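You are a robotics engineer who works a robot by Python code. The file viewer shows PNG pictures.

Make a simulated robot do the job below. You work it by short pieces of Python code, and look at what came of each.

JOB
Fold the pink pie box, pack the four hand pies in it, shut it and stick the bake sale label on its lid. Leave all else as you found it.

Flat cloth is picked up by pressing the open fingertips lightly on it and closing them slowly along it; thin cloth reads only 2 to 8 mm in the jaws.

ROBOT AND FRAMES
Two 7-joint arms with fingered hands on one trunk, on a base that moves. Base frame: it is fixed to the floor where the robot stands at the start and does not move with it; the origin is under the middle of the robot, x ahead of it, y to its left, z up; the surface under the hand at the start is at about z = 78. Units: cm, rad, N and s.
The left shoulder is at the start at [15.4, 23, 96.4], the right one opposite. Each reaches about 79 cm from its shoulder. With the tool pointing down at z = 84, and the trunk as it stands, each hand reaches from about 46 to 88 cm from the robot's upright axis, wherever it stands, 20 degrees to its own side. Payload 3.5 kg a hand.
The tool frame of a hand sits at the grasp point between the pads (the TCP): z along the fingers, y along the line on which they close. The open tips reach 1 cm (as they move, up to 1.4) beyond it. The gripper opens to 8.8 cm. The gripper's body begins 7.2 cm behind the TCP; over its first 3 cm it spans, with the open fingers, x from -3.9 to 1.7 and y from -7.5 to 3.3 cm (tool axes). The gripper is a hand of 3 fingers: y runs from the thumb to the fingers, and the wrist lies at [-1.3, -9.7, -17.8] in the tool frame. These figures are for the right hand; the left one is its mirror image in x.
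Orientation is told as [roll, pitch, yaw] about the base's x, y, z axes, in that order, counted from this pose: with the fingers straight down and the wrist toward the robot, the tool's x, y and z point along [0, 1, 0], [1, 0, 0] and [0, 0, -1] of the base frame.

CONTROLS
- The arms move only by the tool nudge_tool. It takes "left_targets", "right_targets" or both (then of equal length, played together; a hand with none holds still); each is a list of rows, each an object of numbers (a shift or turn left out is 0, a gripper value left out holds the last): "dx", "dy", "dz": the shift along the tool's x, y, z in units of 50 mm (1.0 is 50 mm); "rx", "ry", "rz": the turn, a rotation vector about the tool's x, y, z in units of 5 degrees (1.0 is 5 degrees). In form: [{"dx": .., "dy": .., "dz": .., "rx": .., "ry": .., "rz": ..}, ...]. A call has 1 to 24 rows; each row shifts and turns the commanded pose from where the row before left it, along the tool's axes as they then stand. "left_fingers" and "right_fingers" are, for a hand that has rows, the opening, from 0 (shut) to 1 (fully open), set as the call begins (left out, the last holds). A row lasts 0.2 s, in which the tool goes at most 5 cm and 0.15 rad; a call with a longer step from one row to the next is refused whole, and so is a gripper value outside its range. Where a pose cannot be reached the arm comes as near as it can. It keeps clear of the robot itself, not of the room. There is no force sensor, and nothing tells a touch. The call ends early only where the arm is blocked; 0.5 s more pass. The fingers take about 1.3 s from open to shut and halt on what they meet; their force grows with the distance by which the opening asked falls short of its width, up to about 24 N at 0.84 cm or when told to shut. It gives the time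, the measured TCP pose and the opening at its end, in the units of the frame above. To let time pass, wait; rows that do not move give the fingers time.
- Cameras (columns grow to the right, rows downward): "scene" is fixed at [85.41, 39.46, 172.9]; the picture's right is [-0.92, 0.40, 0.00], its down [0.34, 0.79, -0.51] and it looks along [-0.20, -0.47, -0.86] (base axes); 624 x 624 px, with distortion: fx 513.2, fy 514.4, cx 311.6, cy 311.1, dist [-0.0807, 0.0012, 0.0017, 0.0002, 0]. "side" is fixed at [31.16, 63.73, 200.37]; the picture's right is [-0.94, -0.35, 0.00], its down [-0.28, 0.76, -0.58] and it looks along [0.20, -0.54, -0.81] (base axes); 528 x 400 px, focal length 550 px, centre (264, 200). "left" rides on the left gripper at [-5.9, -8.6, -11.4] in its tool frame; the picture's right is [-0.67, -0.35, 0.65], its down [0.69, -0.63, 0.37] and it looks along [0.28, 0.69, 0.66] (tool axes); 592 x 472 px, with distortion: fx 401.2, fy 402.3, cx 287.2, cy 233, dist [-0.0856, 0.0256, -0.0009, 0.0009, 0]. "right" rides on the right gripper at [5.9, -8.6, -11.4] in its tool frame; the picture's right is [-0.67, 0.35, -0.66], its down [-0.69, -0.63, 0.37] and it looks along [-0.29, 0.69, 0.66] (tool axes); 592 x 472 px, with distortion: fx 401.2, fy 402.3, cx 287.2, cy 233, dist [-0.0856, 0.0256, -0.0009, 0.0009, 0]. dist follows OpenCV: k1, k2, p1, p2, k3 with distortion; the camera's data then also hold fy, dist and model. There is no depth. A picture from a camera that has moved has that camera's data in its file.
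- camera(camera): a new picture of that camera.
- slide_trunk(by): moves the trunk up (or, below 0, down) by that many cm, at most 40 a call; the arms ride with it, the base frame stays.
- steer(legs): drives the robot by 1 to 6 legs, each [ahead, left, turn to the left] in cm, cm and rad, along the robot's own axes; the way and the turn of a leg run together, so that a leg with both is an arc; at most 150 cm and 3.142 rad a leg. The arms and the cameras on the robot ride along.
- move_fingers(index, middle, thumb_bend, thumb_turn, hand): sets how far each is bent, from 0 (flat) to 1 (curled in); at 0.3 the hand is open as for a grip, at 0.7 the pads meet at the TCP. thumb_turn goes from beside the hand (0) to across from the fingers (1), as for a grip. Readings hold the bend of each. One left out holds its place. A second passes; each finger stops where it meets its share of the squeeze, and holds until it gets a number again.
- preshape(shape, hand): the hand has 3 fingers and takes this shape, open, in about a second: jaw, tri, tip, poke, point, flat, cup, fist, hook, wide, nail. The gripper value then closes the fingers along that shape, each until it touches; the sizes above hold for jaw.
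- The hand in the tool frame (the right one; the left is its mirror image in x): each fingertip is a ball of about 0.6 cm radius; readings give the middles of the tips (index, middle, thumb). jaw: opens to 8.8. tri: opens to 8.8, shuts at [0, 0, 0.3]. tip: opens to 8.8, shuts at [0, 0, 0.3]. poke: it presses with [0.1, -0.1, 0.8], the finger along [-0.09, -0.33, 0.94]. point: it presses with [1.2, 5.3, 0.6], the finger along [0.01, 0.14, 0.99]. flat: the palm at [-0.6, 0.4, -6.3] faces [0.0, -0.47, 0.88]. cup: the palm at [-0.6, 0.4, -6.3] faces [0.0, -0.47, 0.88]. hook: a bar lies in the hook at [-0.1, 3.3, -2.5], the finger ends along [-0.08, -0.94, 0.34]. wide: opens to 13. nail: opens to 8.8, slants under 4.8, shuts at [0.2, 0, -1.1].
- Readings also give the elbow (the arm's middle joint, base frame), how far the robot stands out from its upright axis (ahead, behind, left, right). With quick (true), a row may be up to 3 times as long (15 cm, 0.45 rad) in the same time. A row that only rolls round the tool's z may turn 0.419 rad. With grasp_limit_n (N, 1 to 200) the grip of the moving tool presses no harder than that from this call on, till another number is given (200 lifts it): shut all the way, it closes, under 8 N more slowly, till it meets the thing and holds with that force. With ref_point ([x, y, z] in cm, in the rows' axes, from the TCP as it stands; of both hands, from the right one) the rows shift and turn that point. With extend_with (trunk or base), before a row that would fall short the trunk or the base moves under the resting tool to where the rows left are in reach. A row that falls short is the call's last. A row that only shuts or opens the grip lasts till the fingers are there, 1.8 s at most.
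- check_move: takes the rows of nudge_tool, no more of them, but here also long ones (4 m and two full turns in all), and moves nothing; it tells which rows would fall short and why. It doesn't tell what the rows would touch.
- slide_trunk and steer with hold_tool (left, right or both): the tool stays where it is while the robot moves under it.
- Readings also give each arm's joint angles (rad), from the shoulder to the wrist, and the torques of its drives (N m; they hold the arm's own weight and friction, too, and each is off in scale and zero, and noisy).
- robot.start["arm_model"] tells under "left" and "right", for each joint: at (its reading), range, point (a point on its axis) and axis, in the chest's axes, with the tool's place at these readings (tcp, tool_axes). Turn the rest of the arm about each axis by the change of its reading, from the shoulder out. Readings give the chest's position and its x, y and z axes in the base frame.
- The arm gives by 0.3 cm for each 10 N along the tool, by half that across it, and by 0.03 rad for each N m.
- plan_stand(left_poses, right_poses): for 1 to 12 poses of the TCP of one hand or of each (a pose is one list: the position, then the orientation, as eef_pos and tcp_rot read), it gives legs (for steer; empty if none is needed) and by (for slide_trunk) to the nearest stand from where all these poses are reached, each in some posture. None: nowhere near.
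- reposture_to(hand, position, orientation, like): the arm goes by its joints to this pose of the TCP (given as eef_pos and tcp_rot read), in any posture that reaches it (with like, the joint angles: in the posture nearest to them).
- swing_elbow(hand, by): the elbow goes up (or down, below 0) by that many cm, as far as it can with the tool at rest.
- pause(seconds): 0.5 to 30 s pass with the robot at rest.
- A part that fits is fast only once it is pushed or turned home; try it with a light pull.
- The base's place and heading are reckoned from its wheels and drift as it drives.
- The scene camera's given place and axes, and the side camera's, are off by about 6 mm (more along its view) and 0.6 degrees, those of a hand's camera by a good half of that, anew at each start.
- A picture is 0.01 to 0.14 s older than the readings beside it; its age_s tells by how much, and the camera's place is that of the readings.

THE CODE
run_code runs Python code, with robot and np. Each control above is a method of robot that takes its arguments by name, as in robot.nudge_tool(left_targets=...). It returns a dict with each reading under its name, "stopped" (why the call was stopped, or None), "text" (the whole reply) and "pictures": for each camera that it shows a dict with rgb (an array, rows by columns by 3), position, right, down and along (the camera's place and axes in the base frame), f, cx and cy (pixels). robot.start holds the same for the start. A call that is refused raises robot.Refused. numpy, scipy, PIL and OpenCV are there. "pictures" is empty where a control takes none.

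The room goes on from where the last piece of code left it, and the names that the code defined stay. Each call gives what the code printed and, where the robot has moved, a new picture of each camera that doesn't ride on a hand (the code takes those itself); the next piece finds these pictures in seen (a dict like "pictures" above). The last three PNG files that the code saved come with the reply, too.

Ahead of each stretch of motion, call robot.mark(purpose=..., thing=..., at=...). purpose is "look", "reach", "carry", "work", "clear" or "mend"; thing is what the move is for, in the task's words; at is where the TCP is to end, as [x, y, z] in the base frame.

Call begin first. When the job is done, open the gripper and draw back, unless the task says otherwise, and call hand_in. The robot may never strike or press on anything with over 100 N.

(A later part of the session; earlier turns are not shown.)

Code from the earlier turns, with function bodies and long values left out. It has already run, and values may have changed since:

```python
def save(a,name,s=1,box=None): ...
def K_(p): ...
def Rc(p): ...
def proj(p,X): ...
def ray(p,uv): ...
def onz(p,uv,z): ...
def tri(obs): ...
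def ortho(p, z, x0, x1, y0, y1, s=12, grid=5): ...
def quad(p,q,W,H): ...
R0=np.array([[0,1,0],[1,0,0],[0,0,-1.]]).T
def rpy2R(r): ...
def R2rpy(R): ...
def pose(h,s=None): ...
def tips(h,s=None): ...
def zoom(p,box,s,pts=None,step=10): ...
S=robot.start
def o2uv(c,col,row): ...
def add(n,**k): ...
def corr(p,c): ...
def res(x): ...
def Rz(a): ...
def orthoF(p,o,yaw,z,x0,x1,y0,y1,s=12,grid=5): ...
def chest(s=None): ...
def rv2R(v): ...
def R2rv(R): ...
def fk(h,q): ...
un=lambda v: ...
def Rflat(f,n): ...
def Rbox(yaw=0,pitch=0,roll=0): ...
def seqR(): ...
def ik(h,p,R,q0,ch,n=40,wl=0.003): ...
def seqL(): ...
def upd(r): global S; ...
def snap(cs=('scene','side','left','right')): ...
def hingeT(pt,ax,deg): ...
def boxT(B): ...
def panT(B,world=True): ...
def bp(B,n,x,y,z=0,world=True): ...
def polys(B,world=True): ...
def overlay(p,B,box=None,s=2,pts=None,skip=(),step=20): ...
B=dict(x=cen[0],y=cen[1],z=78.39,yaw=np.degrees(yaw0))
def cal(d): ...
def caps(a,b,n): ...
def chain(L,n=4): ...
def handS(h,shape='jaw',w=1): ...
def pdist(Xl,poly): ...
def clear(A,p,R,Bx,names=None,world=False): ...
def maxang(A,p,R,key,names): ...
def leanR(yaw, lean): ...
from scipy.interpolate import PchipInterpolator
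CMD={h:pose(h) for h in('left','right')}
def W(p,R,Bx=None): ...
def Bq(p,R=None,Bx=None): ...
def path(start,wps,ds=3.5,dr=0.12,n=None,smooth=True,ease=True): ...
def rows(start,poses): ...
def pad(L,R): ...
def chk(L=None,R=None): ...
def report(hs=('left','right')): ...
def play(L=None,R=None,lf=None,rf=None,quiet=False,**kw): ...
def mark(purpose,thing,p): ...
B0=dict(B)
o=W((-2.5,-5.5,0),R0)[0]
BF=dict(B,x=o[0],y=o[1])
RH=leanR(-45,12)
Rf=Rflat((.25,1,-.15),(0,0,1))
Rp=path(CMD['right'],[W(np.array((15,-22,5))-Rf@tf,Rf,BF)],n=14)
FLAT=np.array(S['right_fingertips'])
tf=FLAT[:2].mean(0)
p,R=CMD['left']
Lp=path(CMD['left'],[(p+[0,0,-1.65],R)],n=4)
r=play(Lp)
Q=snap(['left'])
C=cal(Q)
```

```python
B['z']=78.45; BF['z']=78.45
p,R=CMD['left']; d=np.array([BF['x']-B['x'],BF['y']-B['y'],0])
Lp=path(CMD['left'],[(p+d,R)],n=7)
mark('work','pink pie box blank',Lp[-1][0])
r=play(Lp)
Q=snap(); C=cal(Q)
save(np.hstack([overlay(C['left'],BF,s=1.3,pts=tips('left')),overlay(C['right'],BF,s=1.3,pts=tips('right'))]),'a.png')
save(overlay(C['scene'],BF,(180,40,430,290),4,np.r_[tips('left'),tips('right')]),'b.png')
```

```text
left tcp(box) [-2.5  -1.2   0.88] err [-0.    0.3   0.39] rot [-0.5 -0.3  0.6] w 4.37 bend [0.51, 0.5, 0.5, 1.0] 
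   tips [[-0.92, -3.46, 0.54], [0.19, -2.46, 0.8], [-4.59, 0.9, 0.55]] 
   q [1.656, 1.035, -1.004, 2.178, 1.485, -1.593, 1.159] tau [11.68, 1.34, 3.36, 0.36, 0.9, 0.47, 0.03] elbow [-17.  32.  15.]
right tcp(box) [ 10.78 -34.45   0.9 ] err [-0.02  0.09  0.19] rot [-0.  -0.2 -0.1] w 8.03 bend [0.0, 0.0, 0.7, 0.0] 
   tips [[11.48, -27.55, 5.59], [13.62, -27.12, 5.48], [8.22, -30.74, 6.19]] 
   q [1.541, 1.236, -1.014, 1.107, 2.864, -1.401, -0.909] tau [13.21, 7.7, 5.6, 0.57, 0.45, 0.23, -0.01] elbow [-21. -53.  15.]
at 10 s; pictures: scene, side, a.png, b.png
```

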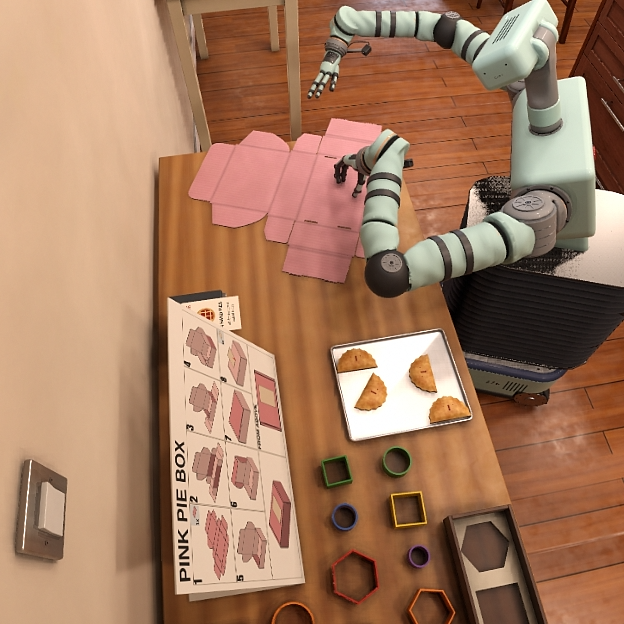

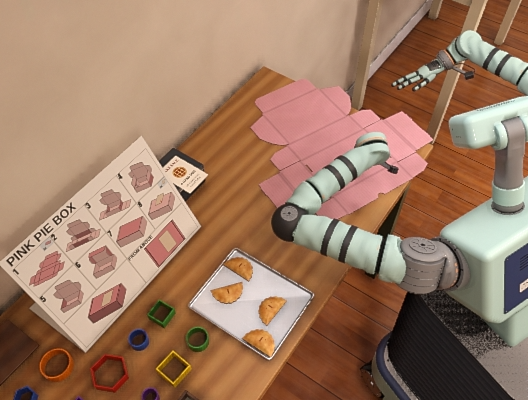

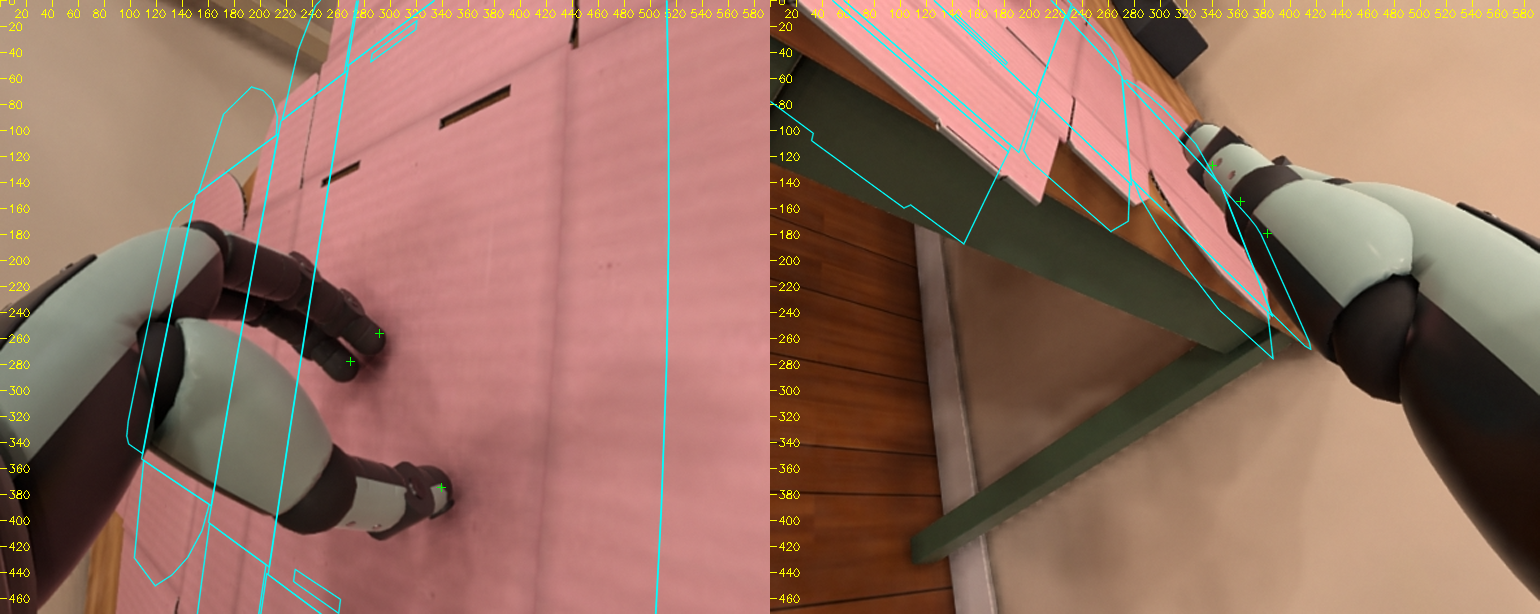

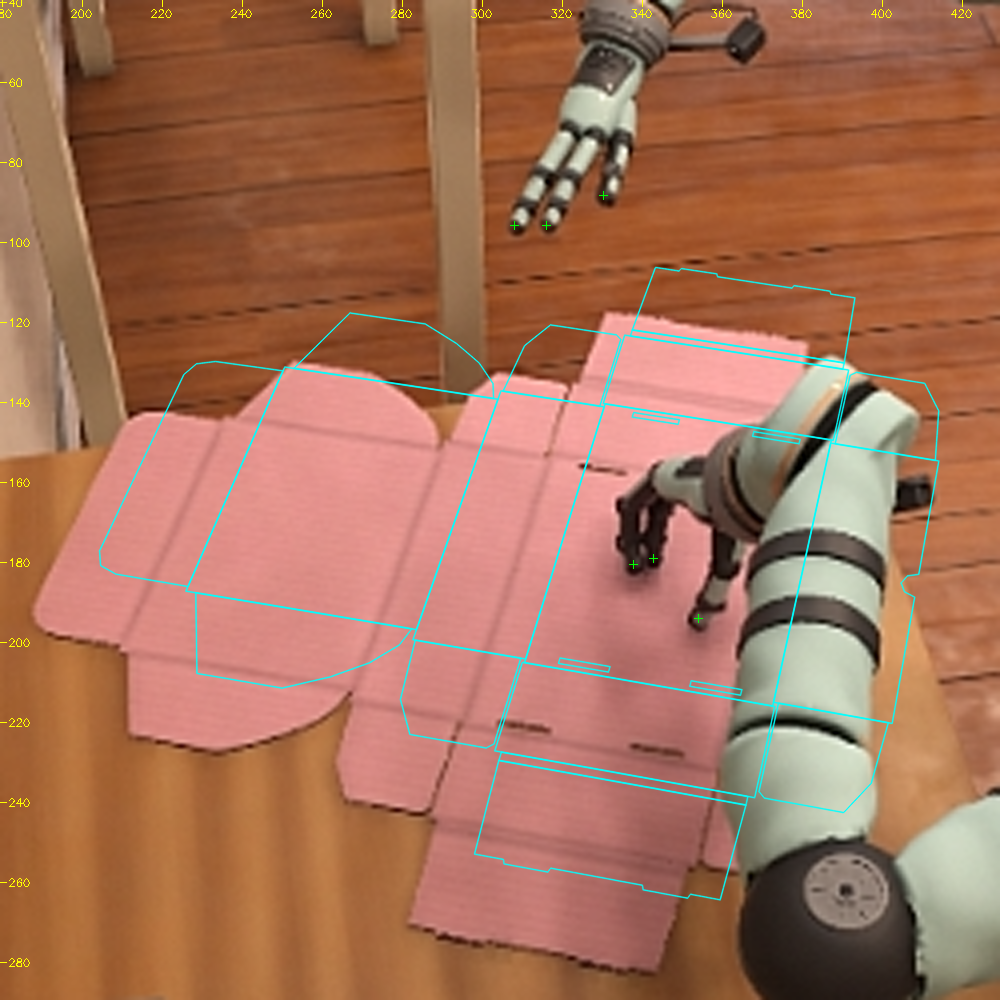

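```python
TAB=np.array([W((x,y,0),R0,B0)[0][:2] for x,y in[(-8.8,-24.8),(48.17,-1.67),(48.17-.376*140,-1.67+.926*140),(-8.8-.376*140,-24.8+.926*140)]]); ZT=78.22
def tabclear(A,pw,Rw):
    X=pw+A[:,:3]@Rw.T
    Xl=np.c_[X[:,:2],np.maximum(X[:,2]-ZT,0)-.1]
    d=pdist(Xl,TAB)+.1-A[:,3]; return round(float(d.min()),2),int(d.argmin())
def armS(pts,wr): return np.array(caps(np.r_[pts[3],6.],np.r_[wr,5.],8)+caps(np.r_[pts[1],7.],np.r_[pts[3],6.],6))
AR=handS('right','flat'); AL=handS('left','jaw',.5)
def touch(pt,nrm,f,n,T2=None,gap=.6):
    # nearest flat fingertip touches plane (pt,nrm) from the -nrm side; tips' middle in front of pt
    T2=FLAT[:2] if T2 is None else T2
    R=Rflat(f,n); mid=T2.mean(0); off=((T2-mid)@R.T@nrm).max()
    return np.array(pt)-nrm*(gap+off)-R@mid,R
def backpose(th,s,Y,a,b,roll,gap=.8):
    t=np.radians(th); u=np.array([np.cos(t),0,np.sin(t)]); n=np.array([-np.sin(t),0,np.cos(t)]); r=np.radians(roll)
    return touch(np.array([7.62,Y,-.1])+s*u+.1*n,n,np.array([0,1,0])+a*n+b*u,(-np.sin(r),0,np.cos(r)),gap=gap)
def show(h,wps,Bs,A,q=None,Bx=None):
    q=np.array(S[h+'_joint angles']) if q is None else q
    for (p,R),Bi in zip(wps,Bs):
        pw,Rw=W(p,R,Bx); c=clear(A,p,R,Bi); c=sorted(c.items(),key=lambda k:k[1][0])[:3]
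        q,e1,e2,pts=ik(h,pw,Rw,q,chest())
        print(p.round(1),c,'tab',tabclear(A,pw,Rw),'ik',round(e1,1),q.round(1))
wp=[backpose(0,13.5,-20,.1,.3,45,gap=2.6),backpose(0,13.8,-14.3,.15,.3,45,gap=1.3),backpose(12,13.5,-14,.15,.28,50),backpose(25,12,-10,.2,.2,55),backpose(45,10.5,-8,.22,.05,60),backpose(70,10,-8,.25,-.1,70),backpose(90,10,-8,.25,-.2,70),backpose(112,10,-8,.3,-.3,70)]
show('right',wp,[dict(B,back=a) for a in(0,0,12,25,45,70,90,112)],AR)
pre=backpose(0,13,-21.5,0,.3,35,gap=-1.5)
Rp=path(CMD['right'],[W(*w) for w in [pre]+wp]); print(len(Rp))
r=chk(None,Rp)
print(maxang(AL,*Bq(*pose('left')),'back',['back','lid','tuck','flL','eBL']))
```

```text
[ 23.  -27.   -8.1] [('flR', (3.07, 17)), ('eBR', (7.35, 5)), ('lid', (8.8, 17))] tab (6.08, 8) ik 0.0 [ 1.3  0.7 -0.5  0.7  2.5 -1.  -2. ]
[ 23.4 -21.1  -7.1] [('flR', (0.27, 14)), ('lid', (3.0, 17)), ('eBR', (4.42, 26))] tab (0.88, 8) ik 0.0 [ 1.3  0.6 -0.4  0.8  2.3 -1.  -1.9]
[ 23.8 -20.6  -3.6] [('flR', (-0.31, 14)), ('lid', (2.57, 17)), ('eBR', (4.12, 0))] tab (0.78, 8) ik 0.0 [ 1.3  0.5 -0.2  0.8  2.3 -1.  -2. ]
[ 23.1 -16.   -1. ] [('flR', (-0.36, 11)), ('lid', (-0.06, 16)), ('eBR', (1.98, 0))] tab (-0.43, 24) ik 0.0 [ 1.4  0.4 -0.1  0.7  2.3 -1.2 -2. ]
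[ 21.4 -13.3   2.7] [('flR', (-0.56, 10)), ('lid', (-0.24, 14)), ('eBR', (1.5, 0))] tab (2.39, 25) ik 0.0 [ 1.5  0.4 -0.   0.7  2.3 -1.4 -2. ]
[ 18.6 -13.    7.1] [('flR', (-0.54, 9)), ('lid', (-0.2, 14)), ('eBR', (1.07, 25))] tab (5.44, 25) ik 0.0 [ 1.5  0.5 -0.1  0.9  2.2 -1.6 -1.9]
[ 15.2 -13.4   9. ] [('flR', (-0.52, 26)), ('lid', (-0.05, 6)), ('eBR', (0.47, 25))] tab (7.22, 25) ik 0.0 [ 1.4  0.5 -0.1  1.2  2.1 -1.6 -1.7]
[ 11.3 -14.   10. ] [('flR', (-0.51, 25)), ('lid', (-0.0, 8)), ('eBR', (1.35, 25))] tab (7.82, 25) ik 0.0 [ 1.4  0.6 -0.2  1.5  1.9 -1.6 -1.4]
20
every row is in reach
right fingertips at the last pose, as now bent (base frame): [[42.7, -50.7, 87.5], [44.1, -49.7, 88.9], [39.8, -54.2, 86.9]]
122
at 10 s; pictures: scene, side
```

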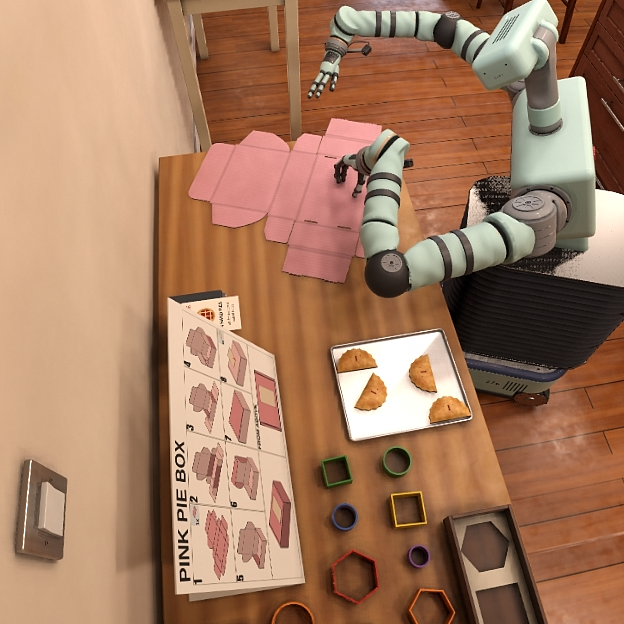

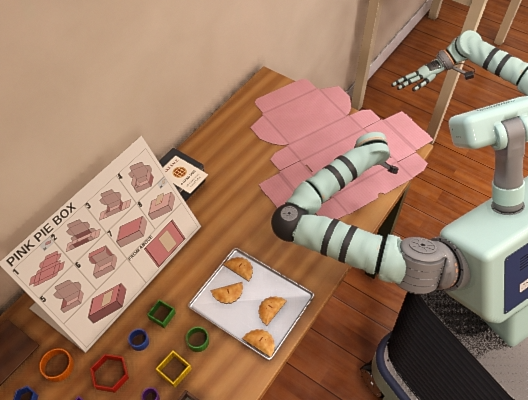

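```python
p,R=pose('right'); Kp=p+np.array([(.9,2.6,-7),(-.8,3,-7.3),(.4,-2.3,-8.4),(-1.3,-5.5,-12.2),(-1.3,-9.7,-17.8),(6.3,-9.6,-12.4),*FLAT])@R.T
save(np.hstack([zoom(C['scene'],(300,0,385,105),8,Kp),zoom(C['side'],(385,10,490,115),8,Kp)]),'a.png')
```

```text
at 10 s; pictures: a.png
```

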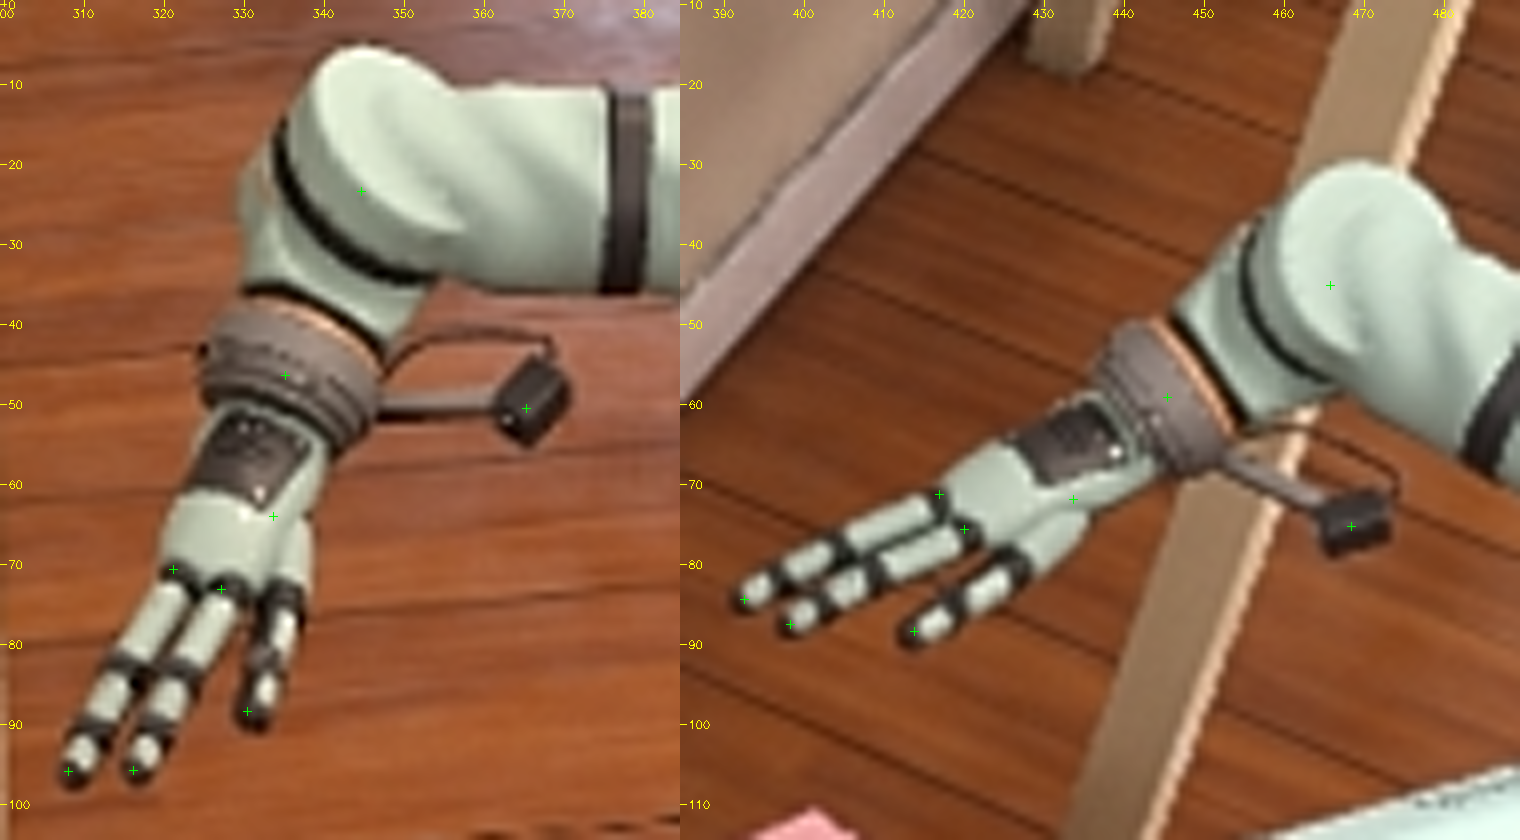

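```python
FT=un([0,.725,.69]); NT=-np.cross([1,0,0],FT)
BODY=caps((-.2,1.8,-7.6,1.5),(-.6,-3.5,-10,2.1),5)+[np.array(v,float) for v in[(-1.3,-5.5,-12.2,3.4),(-1.3,-9.7,-17.8,4.9),(6.3,-9.6,-12.4,1.8),(3.5,-7.5,-12.5,.9)]]
AR=handS('right','flat'); AL=handS('left','jaw',.5)
wp=[backpose(0,13.5,-19.8,.0,.4,10,gap=2.0),backpose(0,13.8,-14.5,.1,.4,10,gap=1.2),backpose(12,13.5,-14.2,.1,.38,15),backpose(25,12,-10,.15,.28,25),backpose(45,10.5,-8,.18,.1,40),backpose(70,10,-8,.2,-.1,55),backpose(90,10,-8,.2,-.2,60),backpose(112,10,-8,.25,-.3,65)]
pre=backpose(0,13.2,-21.3,-.05,.4,5,gap=-1.0)
show('right',[pre]+wp,[dict(B,back=a) for a in(0,0,0,12,25,45,70,90,112)],AR)
Rp=path(CMD['right'],[W(*w) for w in [pre]+wp]); print(len(Rp))
r=chk(None,Rp)
```

```text
[ 19.4 -26.3  -6.1] [('flR', (3.67, 17)), ('eBR', (5.41, 25)), ('iR', (7.95, 22))] tab (7.01, 8) ik 0.0 [ 1.5  0.7 -0.5  0.4  2.7 -1.4 -1.3]
[ 20.4 -24.7  -9.4] [('flR', (2.63, 17)), ('eBR', (5.74, 25)), ('lid', (8.58, 17))] tab (5.69, 8) ik 0.4 [ 1.5  0.5 -0.3  0.2  2.6 -1.5 -1.5]
[ 20.9 -18.8  -9.1] [('flR', (0.4, 17)), ('lid', (3.27, 17)), ('eBR', (3.74, 25))] tab (0.87, 8) ik 0.4 [ 1.5  0.4 -0.2  0.2  2.5 -1.4 -1.6]
[ 21.5 -18.2  -5.9] [('flR', (0.0, 17)), ('eBR', (2.78, 25)), ('lid', (2.86, 17))] tab (1.32, 8) ik 0.4 [ 1.5  0.4  0.   0.2  2.4 -1.5 -1.6]
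[ 21.3 -13.6  -3.4] [('lid', (0.0, 17)), ('flR', (0.11, 16)), ('eBR', (1.97, 25))] tab (-0.21, 23) ik 0.9 [ 1.6  0.3  0.7  0.2  1.8 -1.6 -1.7]
[ 20.5 -11.4   0.5] [('lid', (-0.0, 17)), ('flR', (0.41, 14)), ('eBR', (1.61, 25))] tab (1.7, 22) ik 1.5 [ 1.7  0.3  1.3  0.2  1.2 -1.9 -1.9]
[ 18.5 -11.6   4.9] [('lid', (0.0, 8)), ('flR', (0.38, 6)), ('eBR', (0.99, 25))] tab (5.27, 25) ik 0.8 [ 1.9  0.3  1.4  0.2  1.  -2.1 -1.9]
[ 15.7 -12.2   7.1] [('lid', (-0.0, 8)), ('flR', (0.35, 6)), ('eBR', (0.49, 25))] tab (6.84, 25) ik 0.0 [ 2.   0.   1.6  0.8  1.1 -2.7 -1.5]
[ 12.1 -12.8   8.4] [('flR', (-0.05, 25)), ('lid', (-0.0, 8)), ('eBR', (0.76, 25))] tab (7.3, 25) ik 0.0 [ 2.3 -0.1  2.1  1.3  0.6 -2.8 -1.8]
20
right hand would fall short: row 6, 9, 10, 11, 12, 13, 14, 15, 16 (row 6: the arm is stretched; short by 2.6 cm and 0.07 rad; another posture of the arm reaches the last pose; with extend_with the robot looks for a place from which the rows are in reach)
right fingertips at the last pose, as now bent (base frame): [[42.7, -50.7, 87.5], [44.1, -49.7, 88.9], [40.3, -54.5, 86.4]]
at 10 s; pictures: scene, side
```

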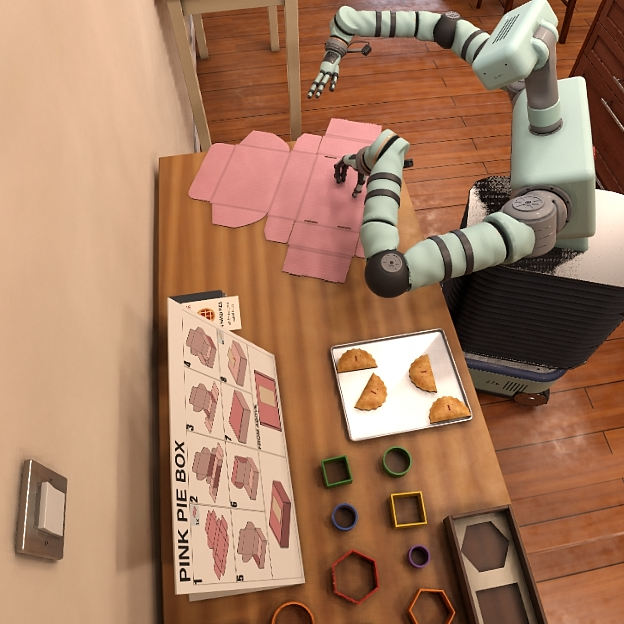

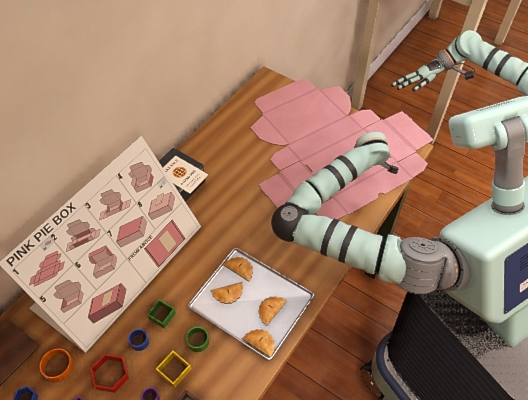

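```python
wp=[backpose(0,13.5,-19.8,-.08,.45,25,gap=2.2),backpose(0,13.6,-14.5,0,.47,25,gap=1.2),backpose(12,13.3,-14.3,0,.47,28),backpose(25,12.5,-11.5,0,.42,32),backpose(45,11.5,-10,0.02,.3,42),backpose(70,10.5,-9.3,.08,.05,55),backpose(90,10,-9,.15,-.15,60),backpose(112,10,-9,.25,-.3,65)]
pre=backpose(0,13.2,-21.3,-.15,.42,18,gap=-1.0)
show('right',[pre]+wp,[dict(B,back=a) for a in(0,0,0,12,25,45,70,90,112)],AR)
Rp=path(CMD['right'],[W(*w) for w in [pre]+wp]); print(len(Rp))
r=chk(None,Rp)
```

```text
[ 20.5 -27.4  -5.5] [('flR', (3.63, 17)), ('eBR', (5.77, 25)), ('iR', (8.24, 22))] tab (7.04, 8) ik 0.0 [ 1.4  0.7 -0.6  0.6  2.6 -1.3 -1.4]
[ 21.5 -25.8  -8.9] [('flR', (2.72, 17)), ('eBR', (6.47, 25)), ('lid', (8.59, 17))] tab (5.74, 8) ik 0.0 [ 1.4  0.6 -0.3  0.5  2.4 -1.3 -1.6]
[ 21.7 -20.1  -8.3] [('flR', (0.34, 15)), ('lid', (3.26, 17)), ('eBR', (4.15, 25))] tab (0.83, 8) ik 0.0 [ 1.3  0.5 -0.2  0.6  2.3 -1.2 -1.6]
[ 21.9 -19.4  -5.3] [('flR', (-0.07, 15)), ('lid', (3.0, 17)), ('eBR', (3.0, 25))] tab (1.07, 8) ik 0.0 [ 1.3  0.5 -0.1  0.7  2.2 -1.2 -1.6]
[ 21.3 -16.3  -2.6] [('flR', (-0.15, 13)), ('lid', (0.37, 17)), ('eBR', (1.92, 25))] tab (0.37, 24) ik 0.0 [ 1.3  0.4  0.   0.7  2.2 -1.2 -1.7]
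[ 20.3 -14.4   1.1] [('flR', (-0.11, 12)), ('lid', (-0.0, 16)), ('eBR', (1.06, 25))] tab (2.51, 22) ik 0.0 [ 1.4  0.4  0.1  0.7  2.2 -1.5 -1.8]
[ 18.1 -13.5   5. ] [('lid', (-0.0, 8)), ('flR', (0.06, 7)), ('eBR', (0.56, 25))] tab (5.29, 25) ik 0.0 [ 1.5  0.4  0.1  0.7  2.3 -1.8 -1.8]
[ 15.5 -13.4   6.9] [('lid', (0.0, 8)), ('flR', (0.13, 7)), ('eBR', (0.25, 25))] tab (6.61, 25) ik 0.0 [ 1.5  0.4  0.1  0.9  2.2 -1.9 -1.6]
[ 12.1 -13.8   8.4] [('lid', (-0.0, 8)), ('flR', (0.2, 7)), ('eBR', (0.82, 25))] tab (7.3, 25) ik 0.0 [ 1.4  0.5 -0.   1.2  2.1 -1.9 -1.4]
19
every row is in reach
right fingertips at the last pose, as now bent (base frame): [[42.1, -51.5, 87.5], [43.5, -50.5, 88.9], [39.8, -55.3, 86.4]]
at 10 s; pictures: scene, side
```

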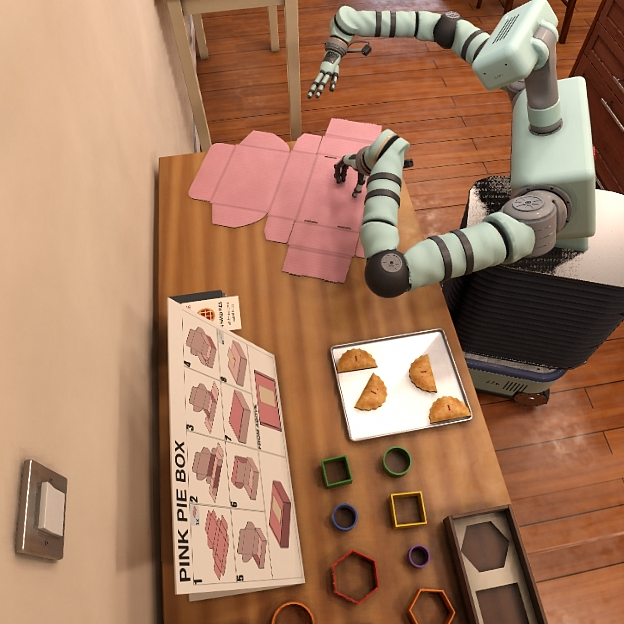

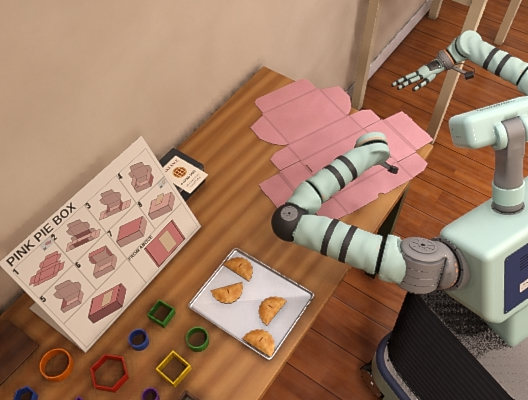

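```python
SB=(215,55,435,300); DB=(250,40,470,240)
def look(Bx=None,ov=True,hs=('left','right'),sb=None,db=None):
    global Q,C
    Q=snap(); C=cal(Q); view(Bx,ov,sb,db)
def view(Bx=None,ov=True,sb=None,db=None):
    Bx=(Bx or B) if ov else None; T=np.r_[tips('left'),tips('right')] if ov else None
    save(np.hstack([overlay(C['left'],Bx,s=1.3,pts=T,step=40),overlay(C['right'],Bx,s=1.3,pts=T,step=40)]),'a.png')
    a=overlay(C['scene'],Bx,sb or SB,3.6,T); b=overlay(C['side'],Bx,db or DB,3.6,T); H=max(len(a),len(b))
    pd=lambda i:np.pad(i,((0,H-len(i)),(0,0),(0,0)))
    save(np.hstack([pd(a),pd(b)]),'b.png')
Rp=path(CMD['right'],[W(*w) for w in [pre]+wp[:3]],ds=2.5)
mark('work','back wall of the pie box',Rp[-1][0])
r=play(None,Rp)
B['back']=12
look()
```

```text
left tcp(box) [-2.54 -1.22  0.87] err [-0.04  0.28  0.38] rot [-0.6 -0.3  0.5] w 4.39 bend [0.5, 0.5, 0.5, 1.0] 
   tips [[-0.81, -3.53, 0.55], [0.15, -2.49, 0.79], [-4.62, 0.89, 0.54]] 
   q [1.655, 1.035, -1.004, 2.178, 1.485, -1.592, 1.157] tau [12.41, 2.2, 3.78, -0.11, 0.68, 0.2, 0.03] elbow [-17.  32.  15.]
right tcp(box) [ 21.91 -19.24  -5.07] err [0.03 0.21 0.22] rot [-0.5 -0.1  0.1] w 8.03 bend [0.01, 0.01, 0.7, 0.0] 
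   tips [[19.9, -14.11, 1.12], [21.82, -13.94, 2.21], [16.87, -16.65, -1.05]] 
   q [1.311, 0.55, -0.3, 0.777, 2.417, -1.072, -1.648] tau [17.01, 5.22, 3.32, 5.0, 0.79, 0.11, 0.0] elbow [-17. -39.   2.]
at 13 s; pictures: scene, side, a.png, b.png
```

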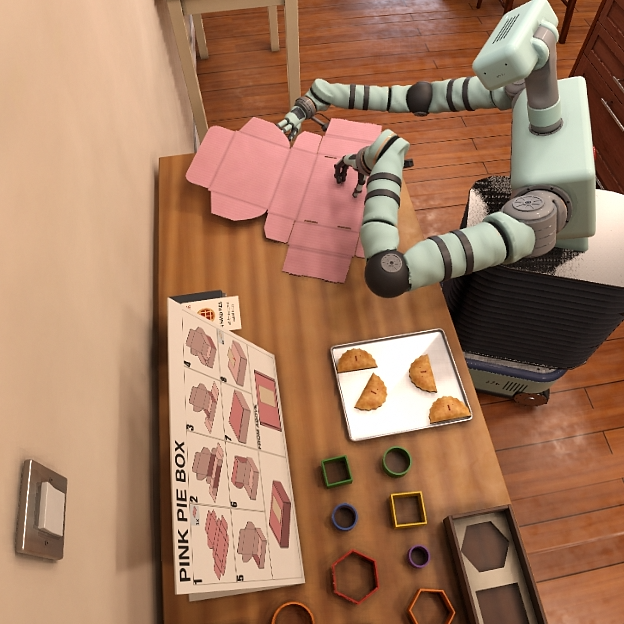

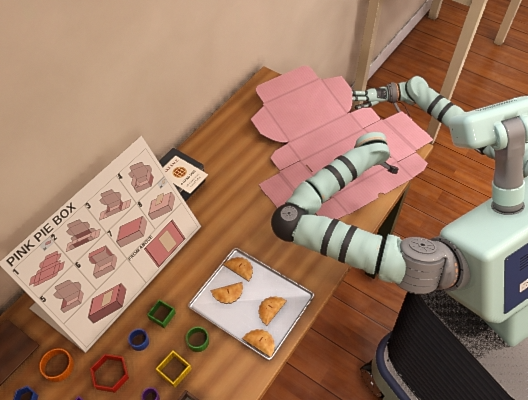

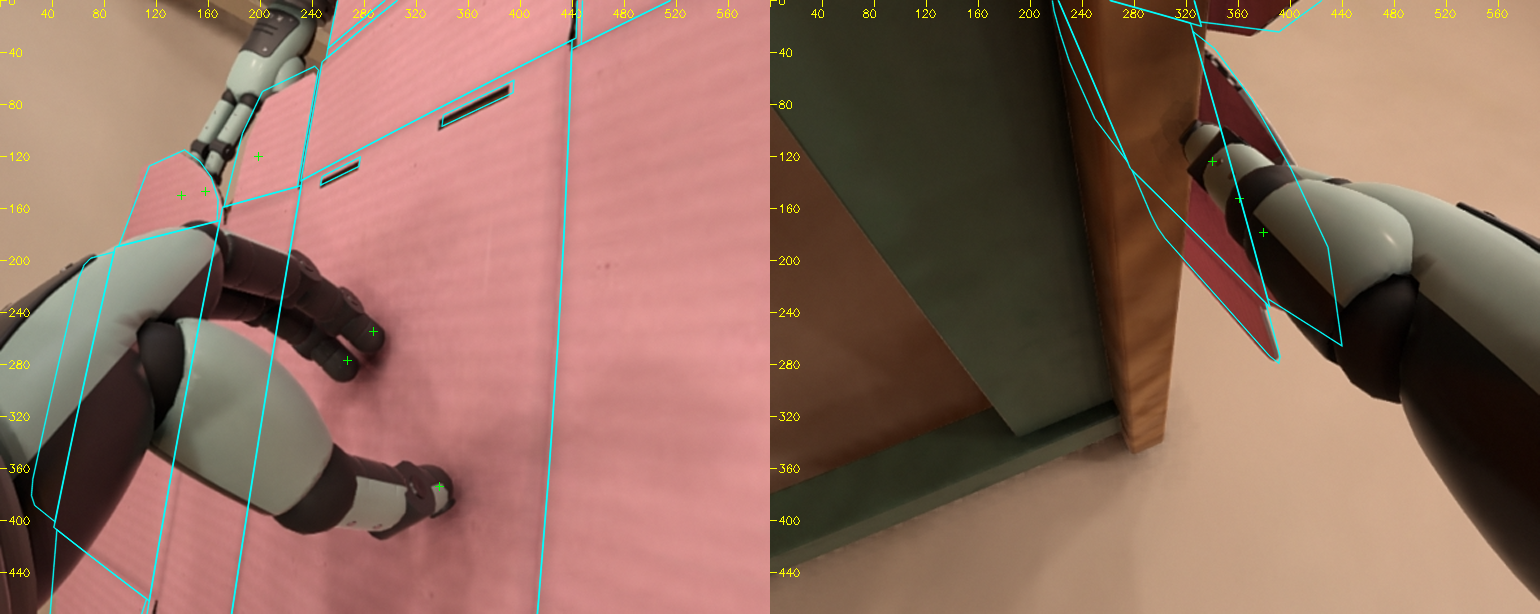

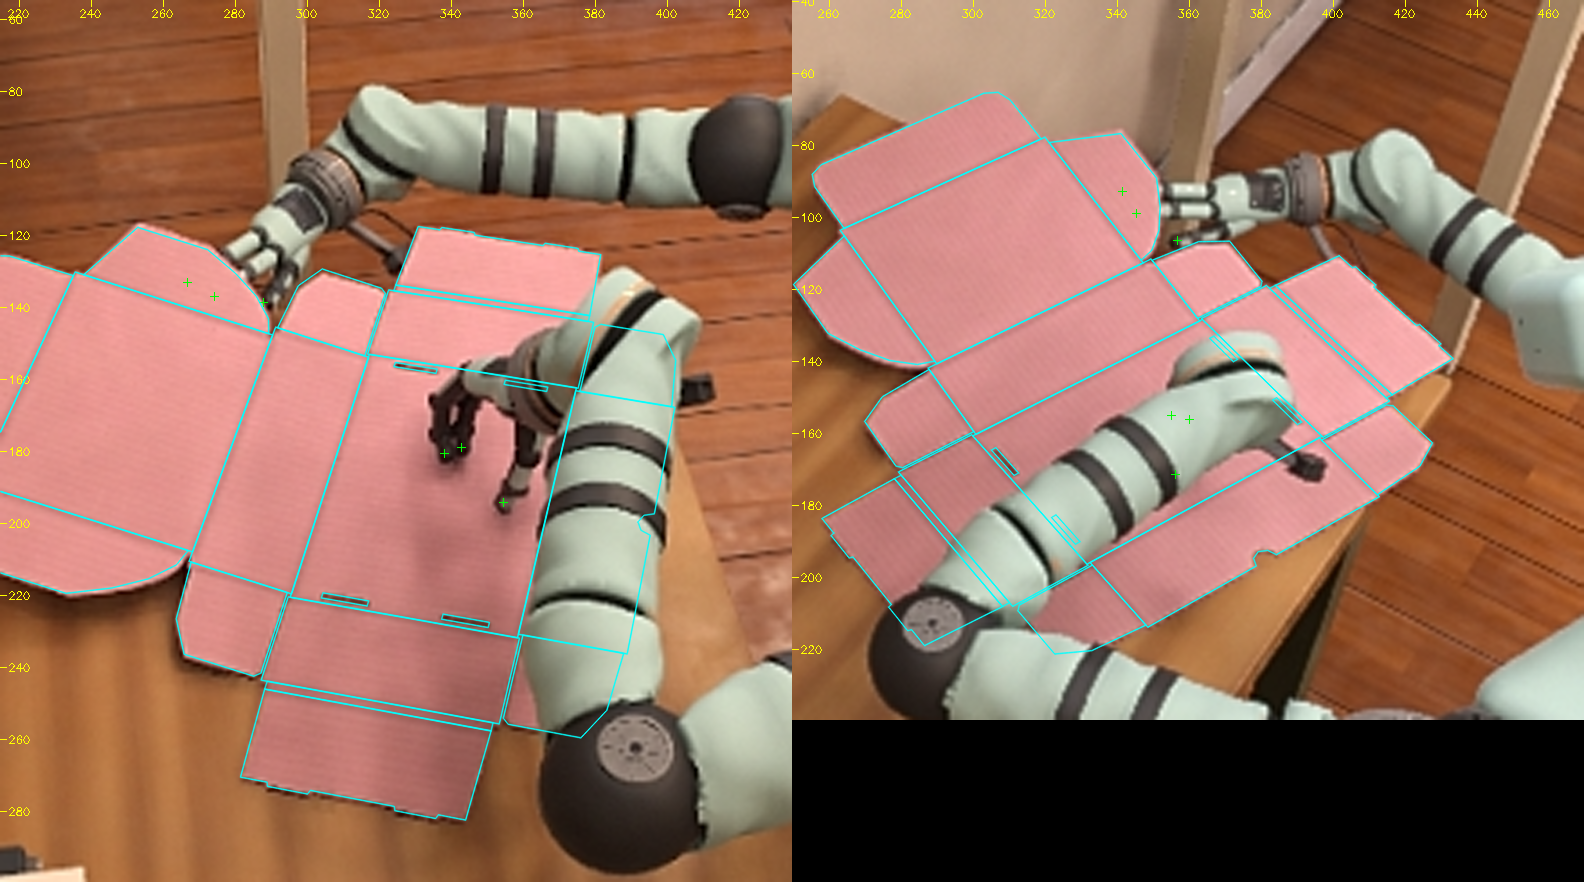

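```python
wq=wp[3:7]+[backpose(105,10,-9,.22,-.26,63)]
Rp=path(CMD['right'],[W(*w) for w in wq],ds=2,dr=.09)
print([min(v[0] for v in clear(AR,*Bq(p,R),dict(B),['iR','oR','sR']).values()) for p,R in Rp])
mark('work','back wall of the pie box',Rp[-1][0])
r=play(None,Rp)
B['back']=105
look()
```

```text
[5.65, 4.84, 4.35, 4.32, 4.25, 4.1, 4.03, 4.21, 4.6, 4.99, 5.36, 5.96, 6.54, 6.88, 7.03]
left tcp(box) [-2.55 -1.26  0.84] err [-0.05  0.24  0.35] rot [-0.7 -0.3  0.3] w 4.44 bend [0.5, 0.5, 0.49, 1.0] 
   tips [[-0.82, -3.58, 0.52], [0.14, -2.54, 0.76], [-4.62, 0.85, 0.51]] 
   q [1.655, 1.033, -1.004, 2.178, 1.484, -1.588, 1.155] tau [12.07, 3.17, 3.56, -0.32, 0.54, -0.11, -0.04] elbow [-17.  32.  14.]
right tcp(box) [ 13.04 -13.62   8.22] err [-0.17  0.04  0.21] rot [-0.3 -0.3 -0.4] w 0.01 bend [0.0, 0.0, 0.32, 0.0] 
   tips [[5.62, -9.58, 9.18], [6.08, -8.2, 10.6], [6.01, -13.86, 7.85]] 
   q [1.473, 0.632, -0.295, 1.162, 2.335, -1.665, -1.587] tau [15.53, 5.36, 3.47, 3.56, 0.76, 0.12, 0.03] elbow [-15. -40.   7.]
at 17 s; pictures: scene, side, a.png, b.png
```

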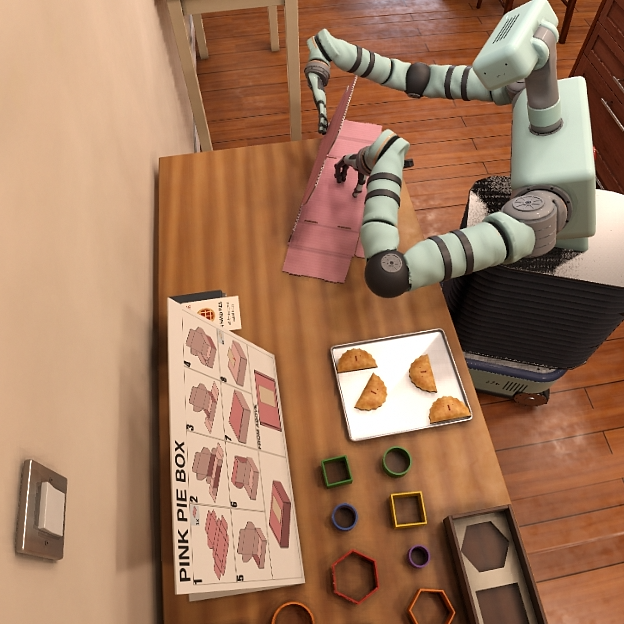

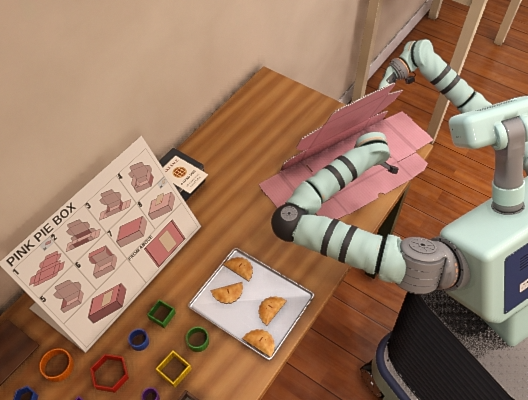

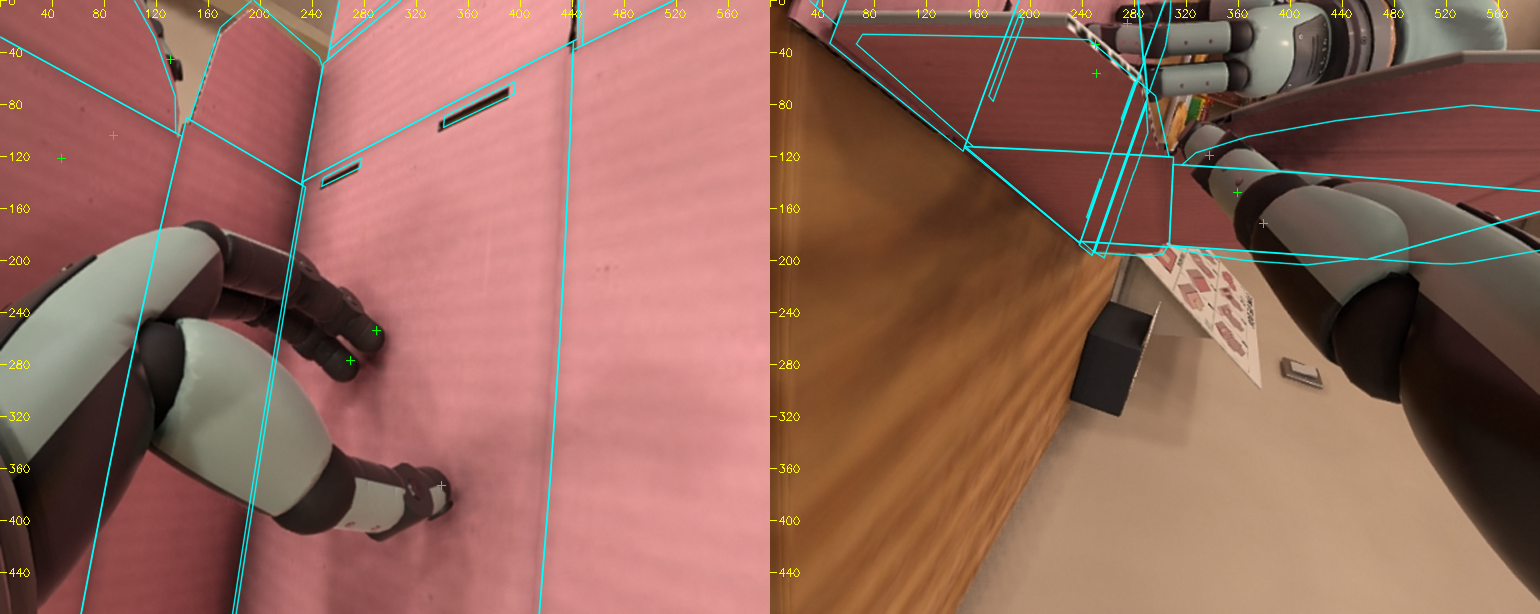

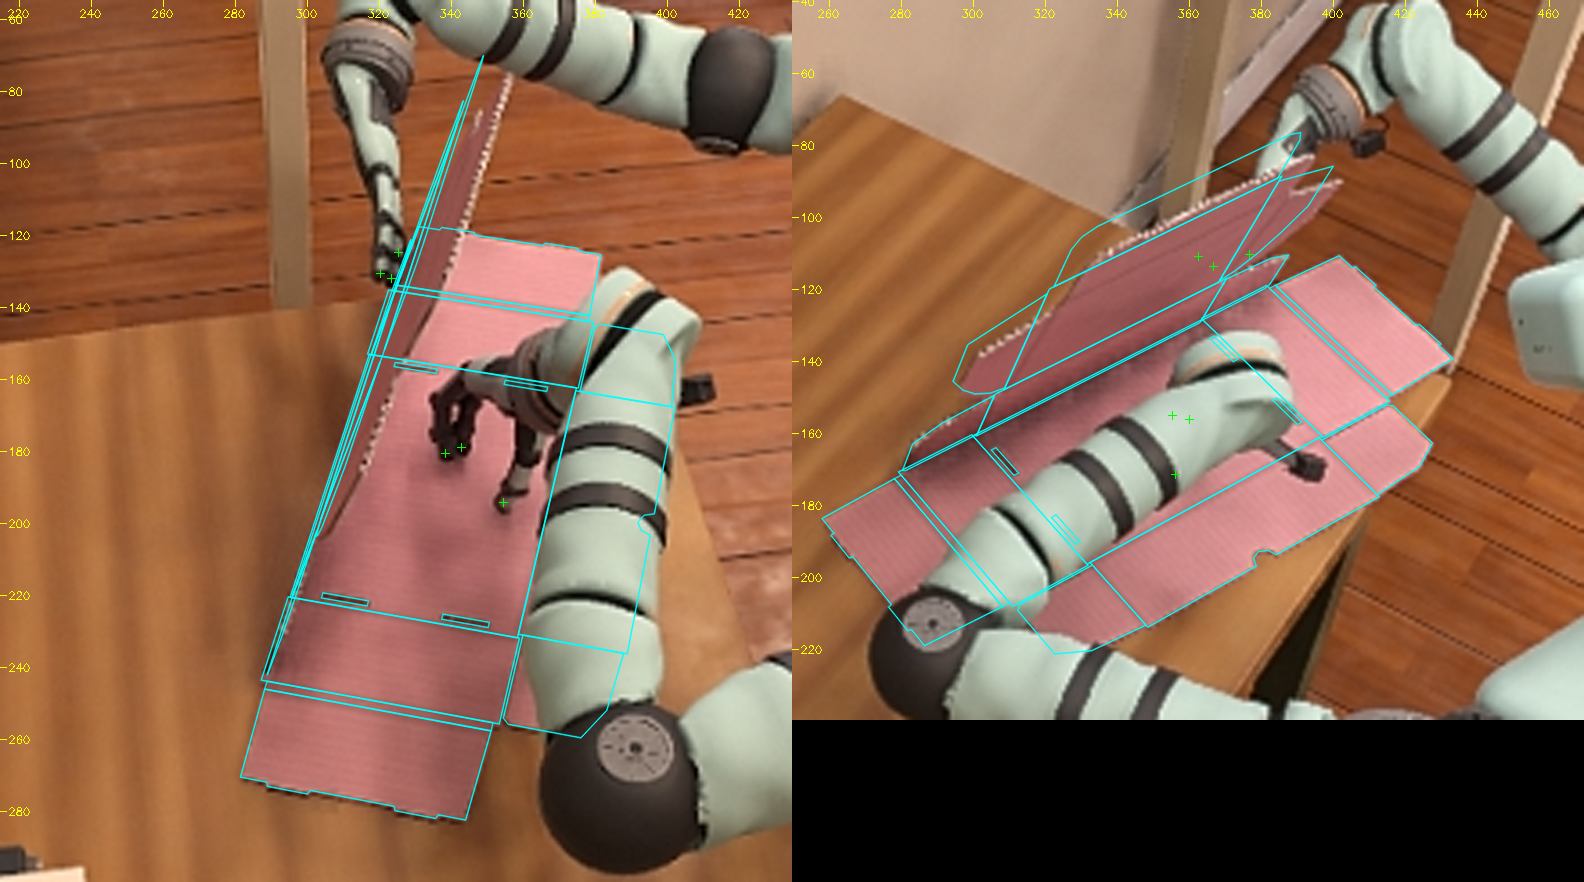

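```python
wq=[backpose(88,8,-8,.25,-.25,55),backpose(72,5.5,-7,.3,-.3,45)]
show('right',wq,[dict(B,back=a) for a in(88,72)],AR)
Rp=path(CMD['right'],[W(*w) for w in wq],ds=1.5,dr=.09)
mark('work','back wall of the pie box',Rp[-1][0])
r=play(None,Rp)
B['back']=90
look()
```

```text
[ 15.9 -12.1   4.7] [('lid', (0.0, 8)), ('back', (0.02, 8)), ('eBR', (0.41, 25))] tab (5.07, 25) ik 0.0 [ 1.7  0.4 -0.2  0.5  2.4 -2.  -1.7]
[ 16.7 -10.7   0.4] [('back', (0.0, 8)), ('lid', (0.63, 17)), ('eBR', (0.82, 25))] tab (2.09, 25) ik 1.6 [ 1.8  0.4 -0.7  0.2  2.9 -1.9 -1.8]
left tcp(box) [-2.58 -1.3   0.88] err [-0.08  0.2   0.39] rot [-0.8 -0.3  0.3] w 4.39 bend [0.5, 0.5, 0.5, 1.0] 
   tips [[-0.91, -3.61, 0.38], [0.11, -2.58, 0.81], [-4.65, 0.8, 0.54]] 
   q [1.655, 1.033, -1.004, 2.18, 1.484, -1.588, 1.155] tau [10.22, 3.84, 3.27, -0.41, 0.44, -0.24, -0.08] elbow [-17.  32.  14.]
right tcp(box) [ 16.33 -11.5    4.04] err [-0.32 -0.84  3.61] rot [ 0.4 -8.2 -2.9] w 0.01 bend [0.0, 0.0, 0.32, 0.0] 
   tips [[8.91, -8.34, 6.96], [9.64, -6.83, 8.14], [9.45, -12.39, 5.19]] 
   q [1.801, 0.424, -0.312, 0.281, 2.517, -1.997, -1.772] tau [17.07, 4.17, 1.39, 4.65, 0.39, 0.01, 0.0] elbow [-12. -31.  14.]
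at 18 s; pictures: scene, side, a.png, b.png
```

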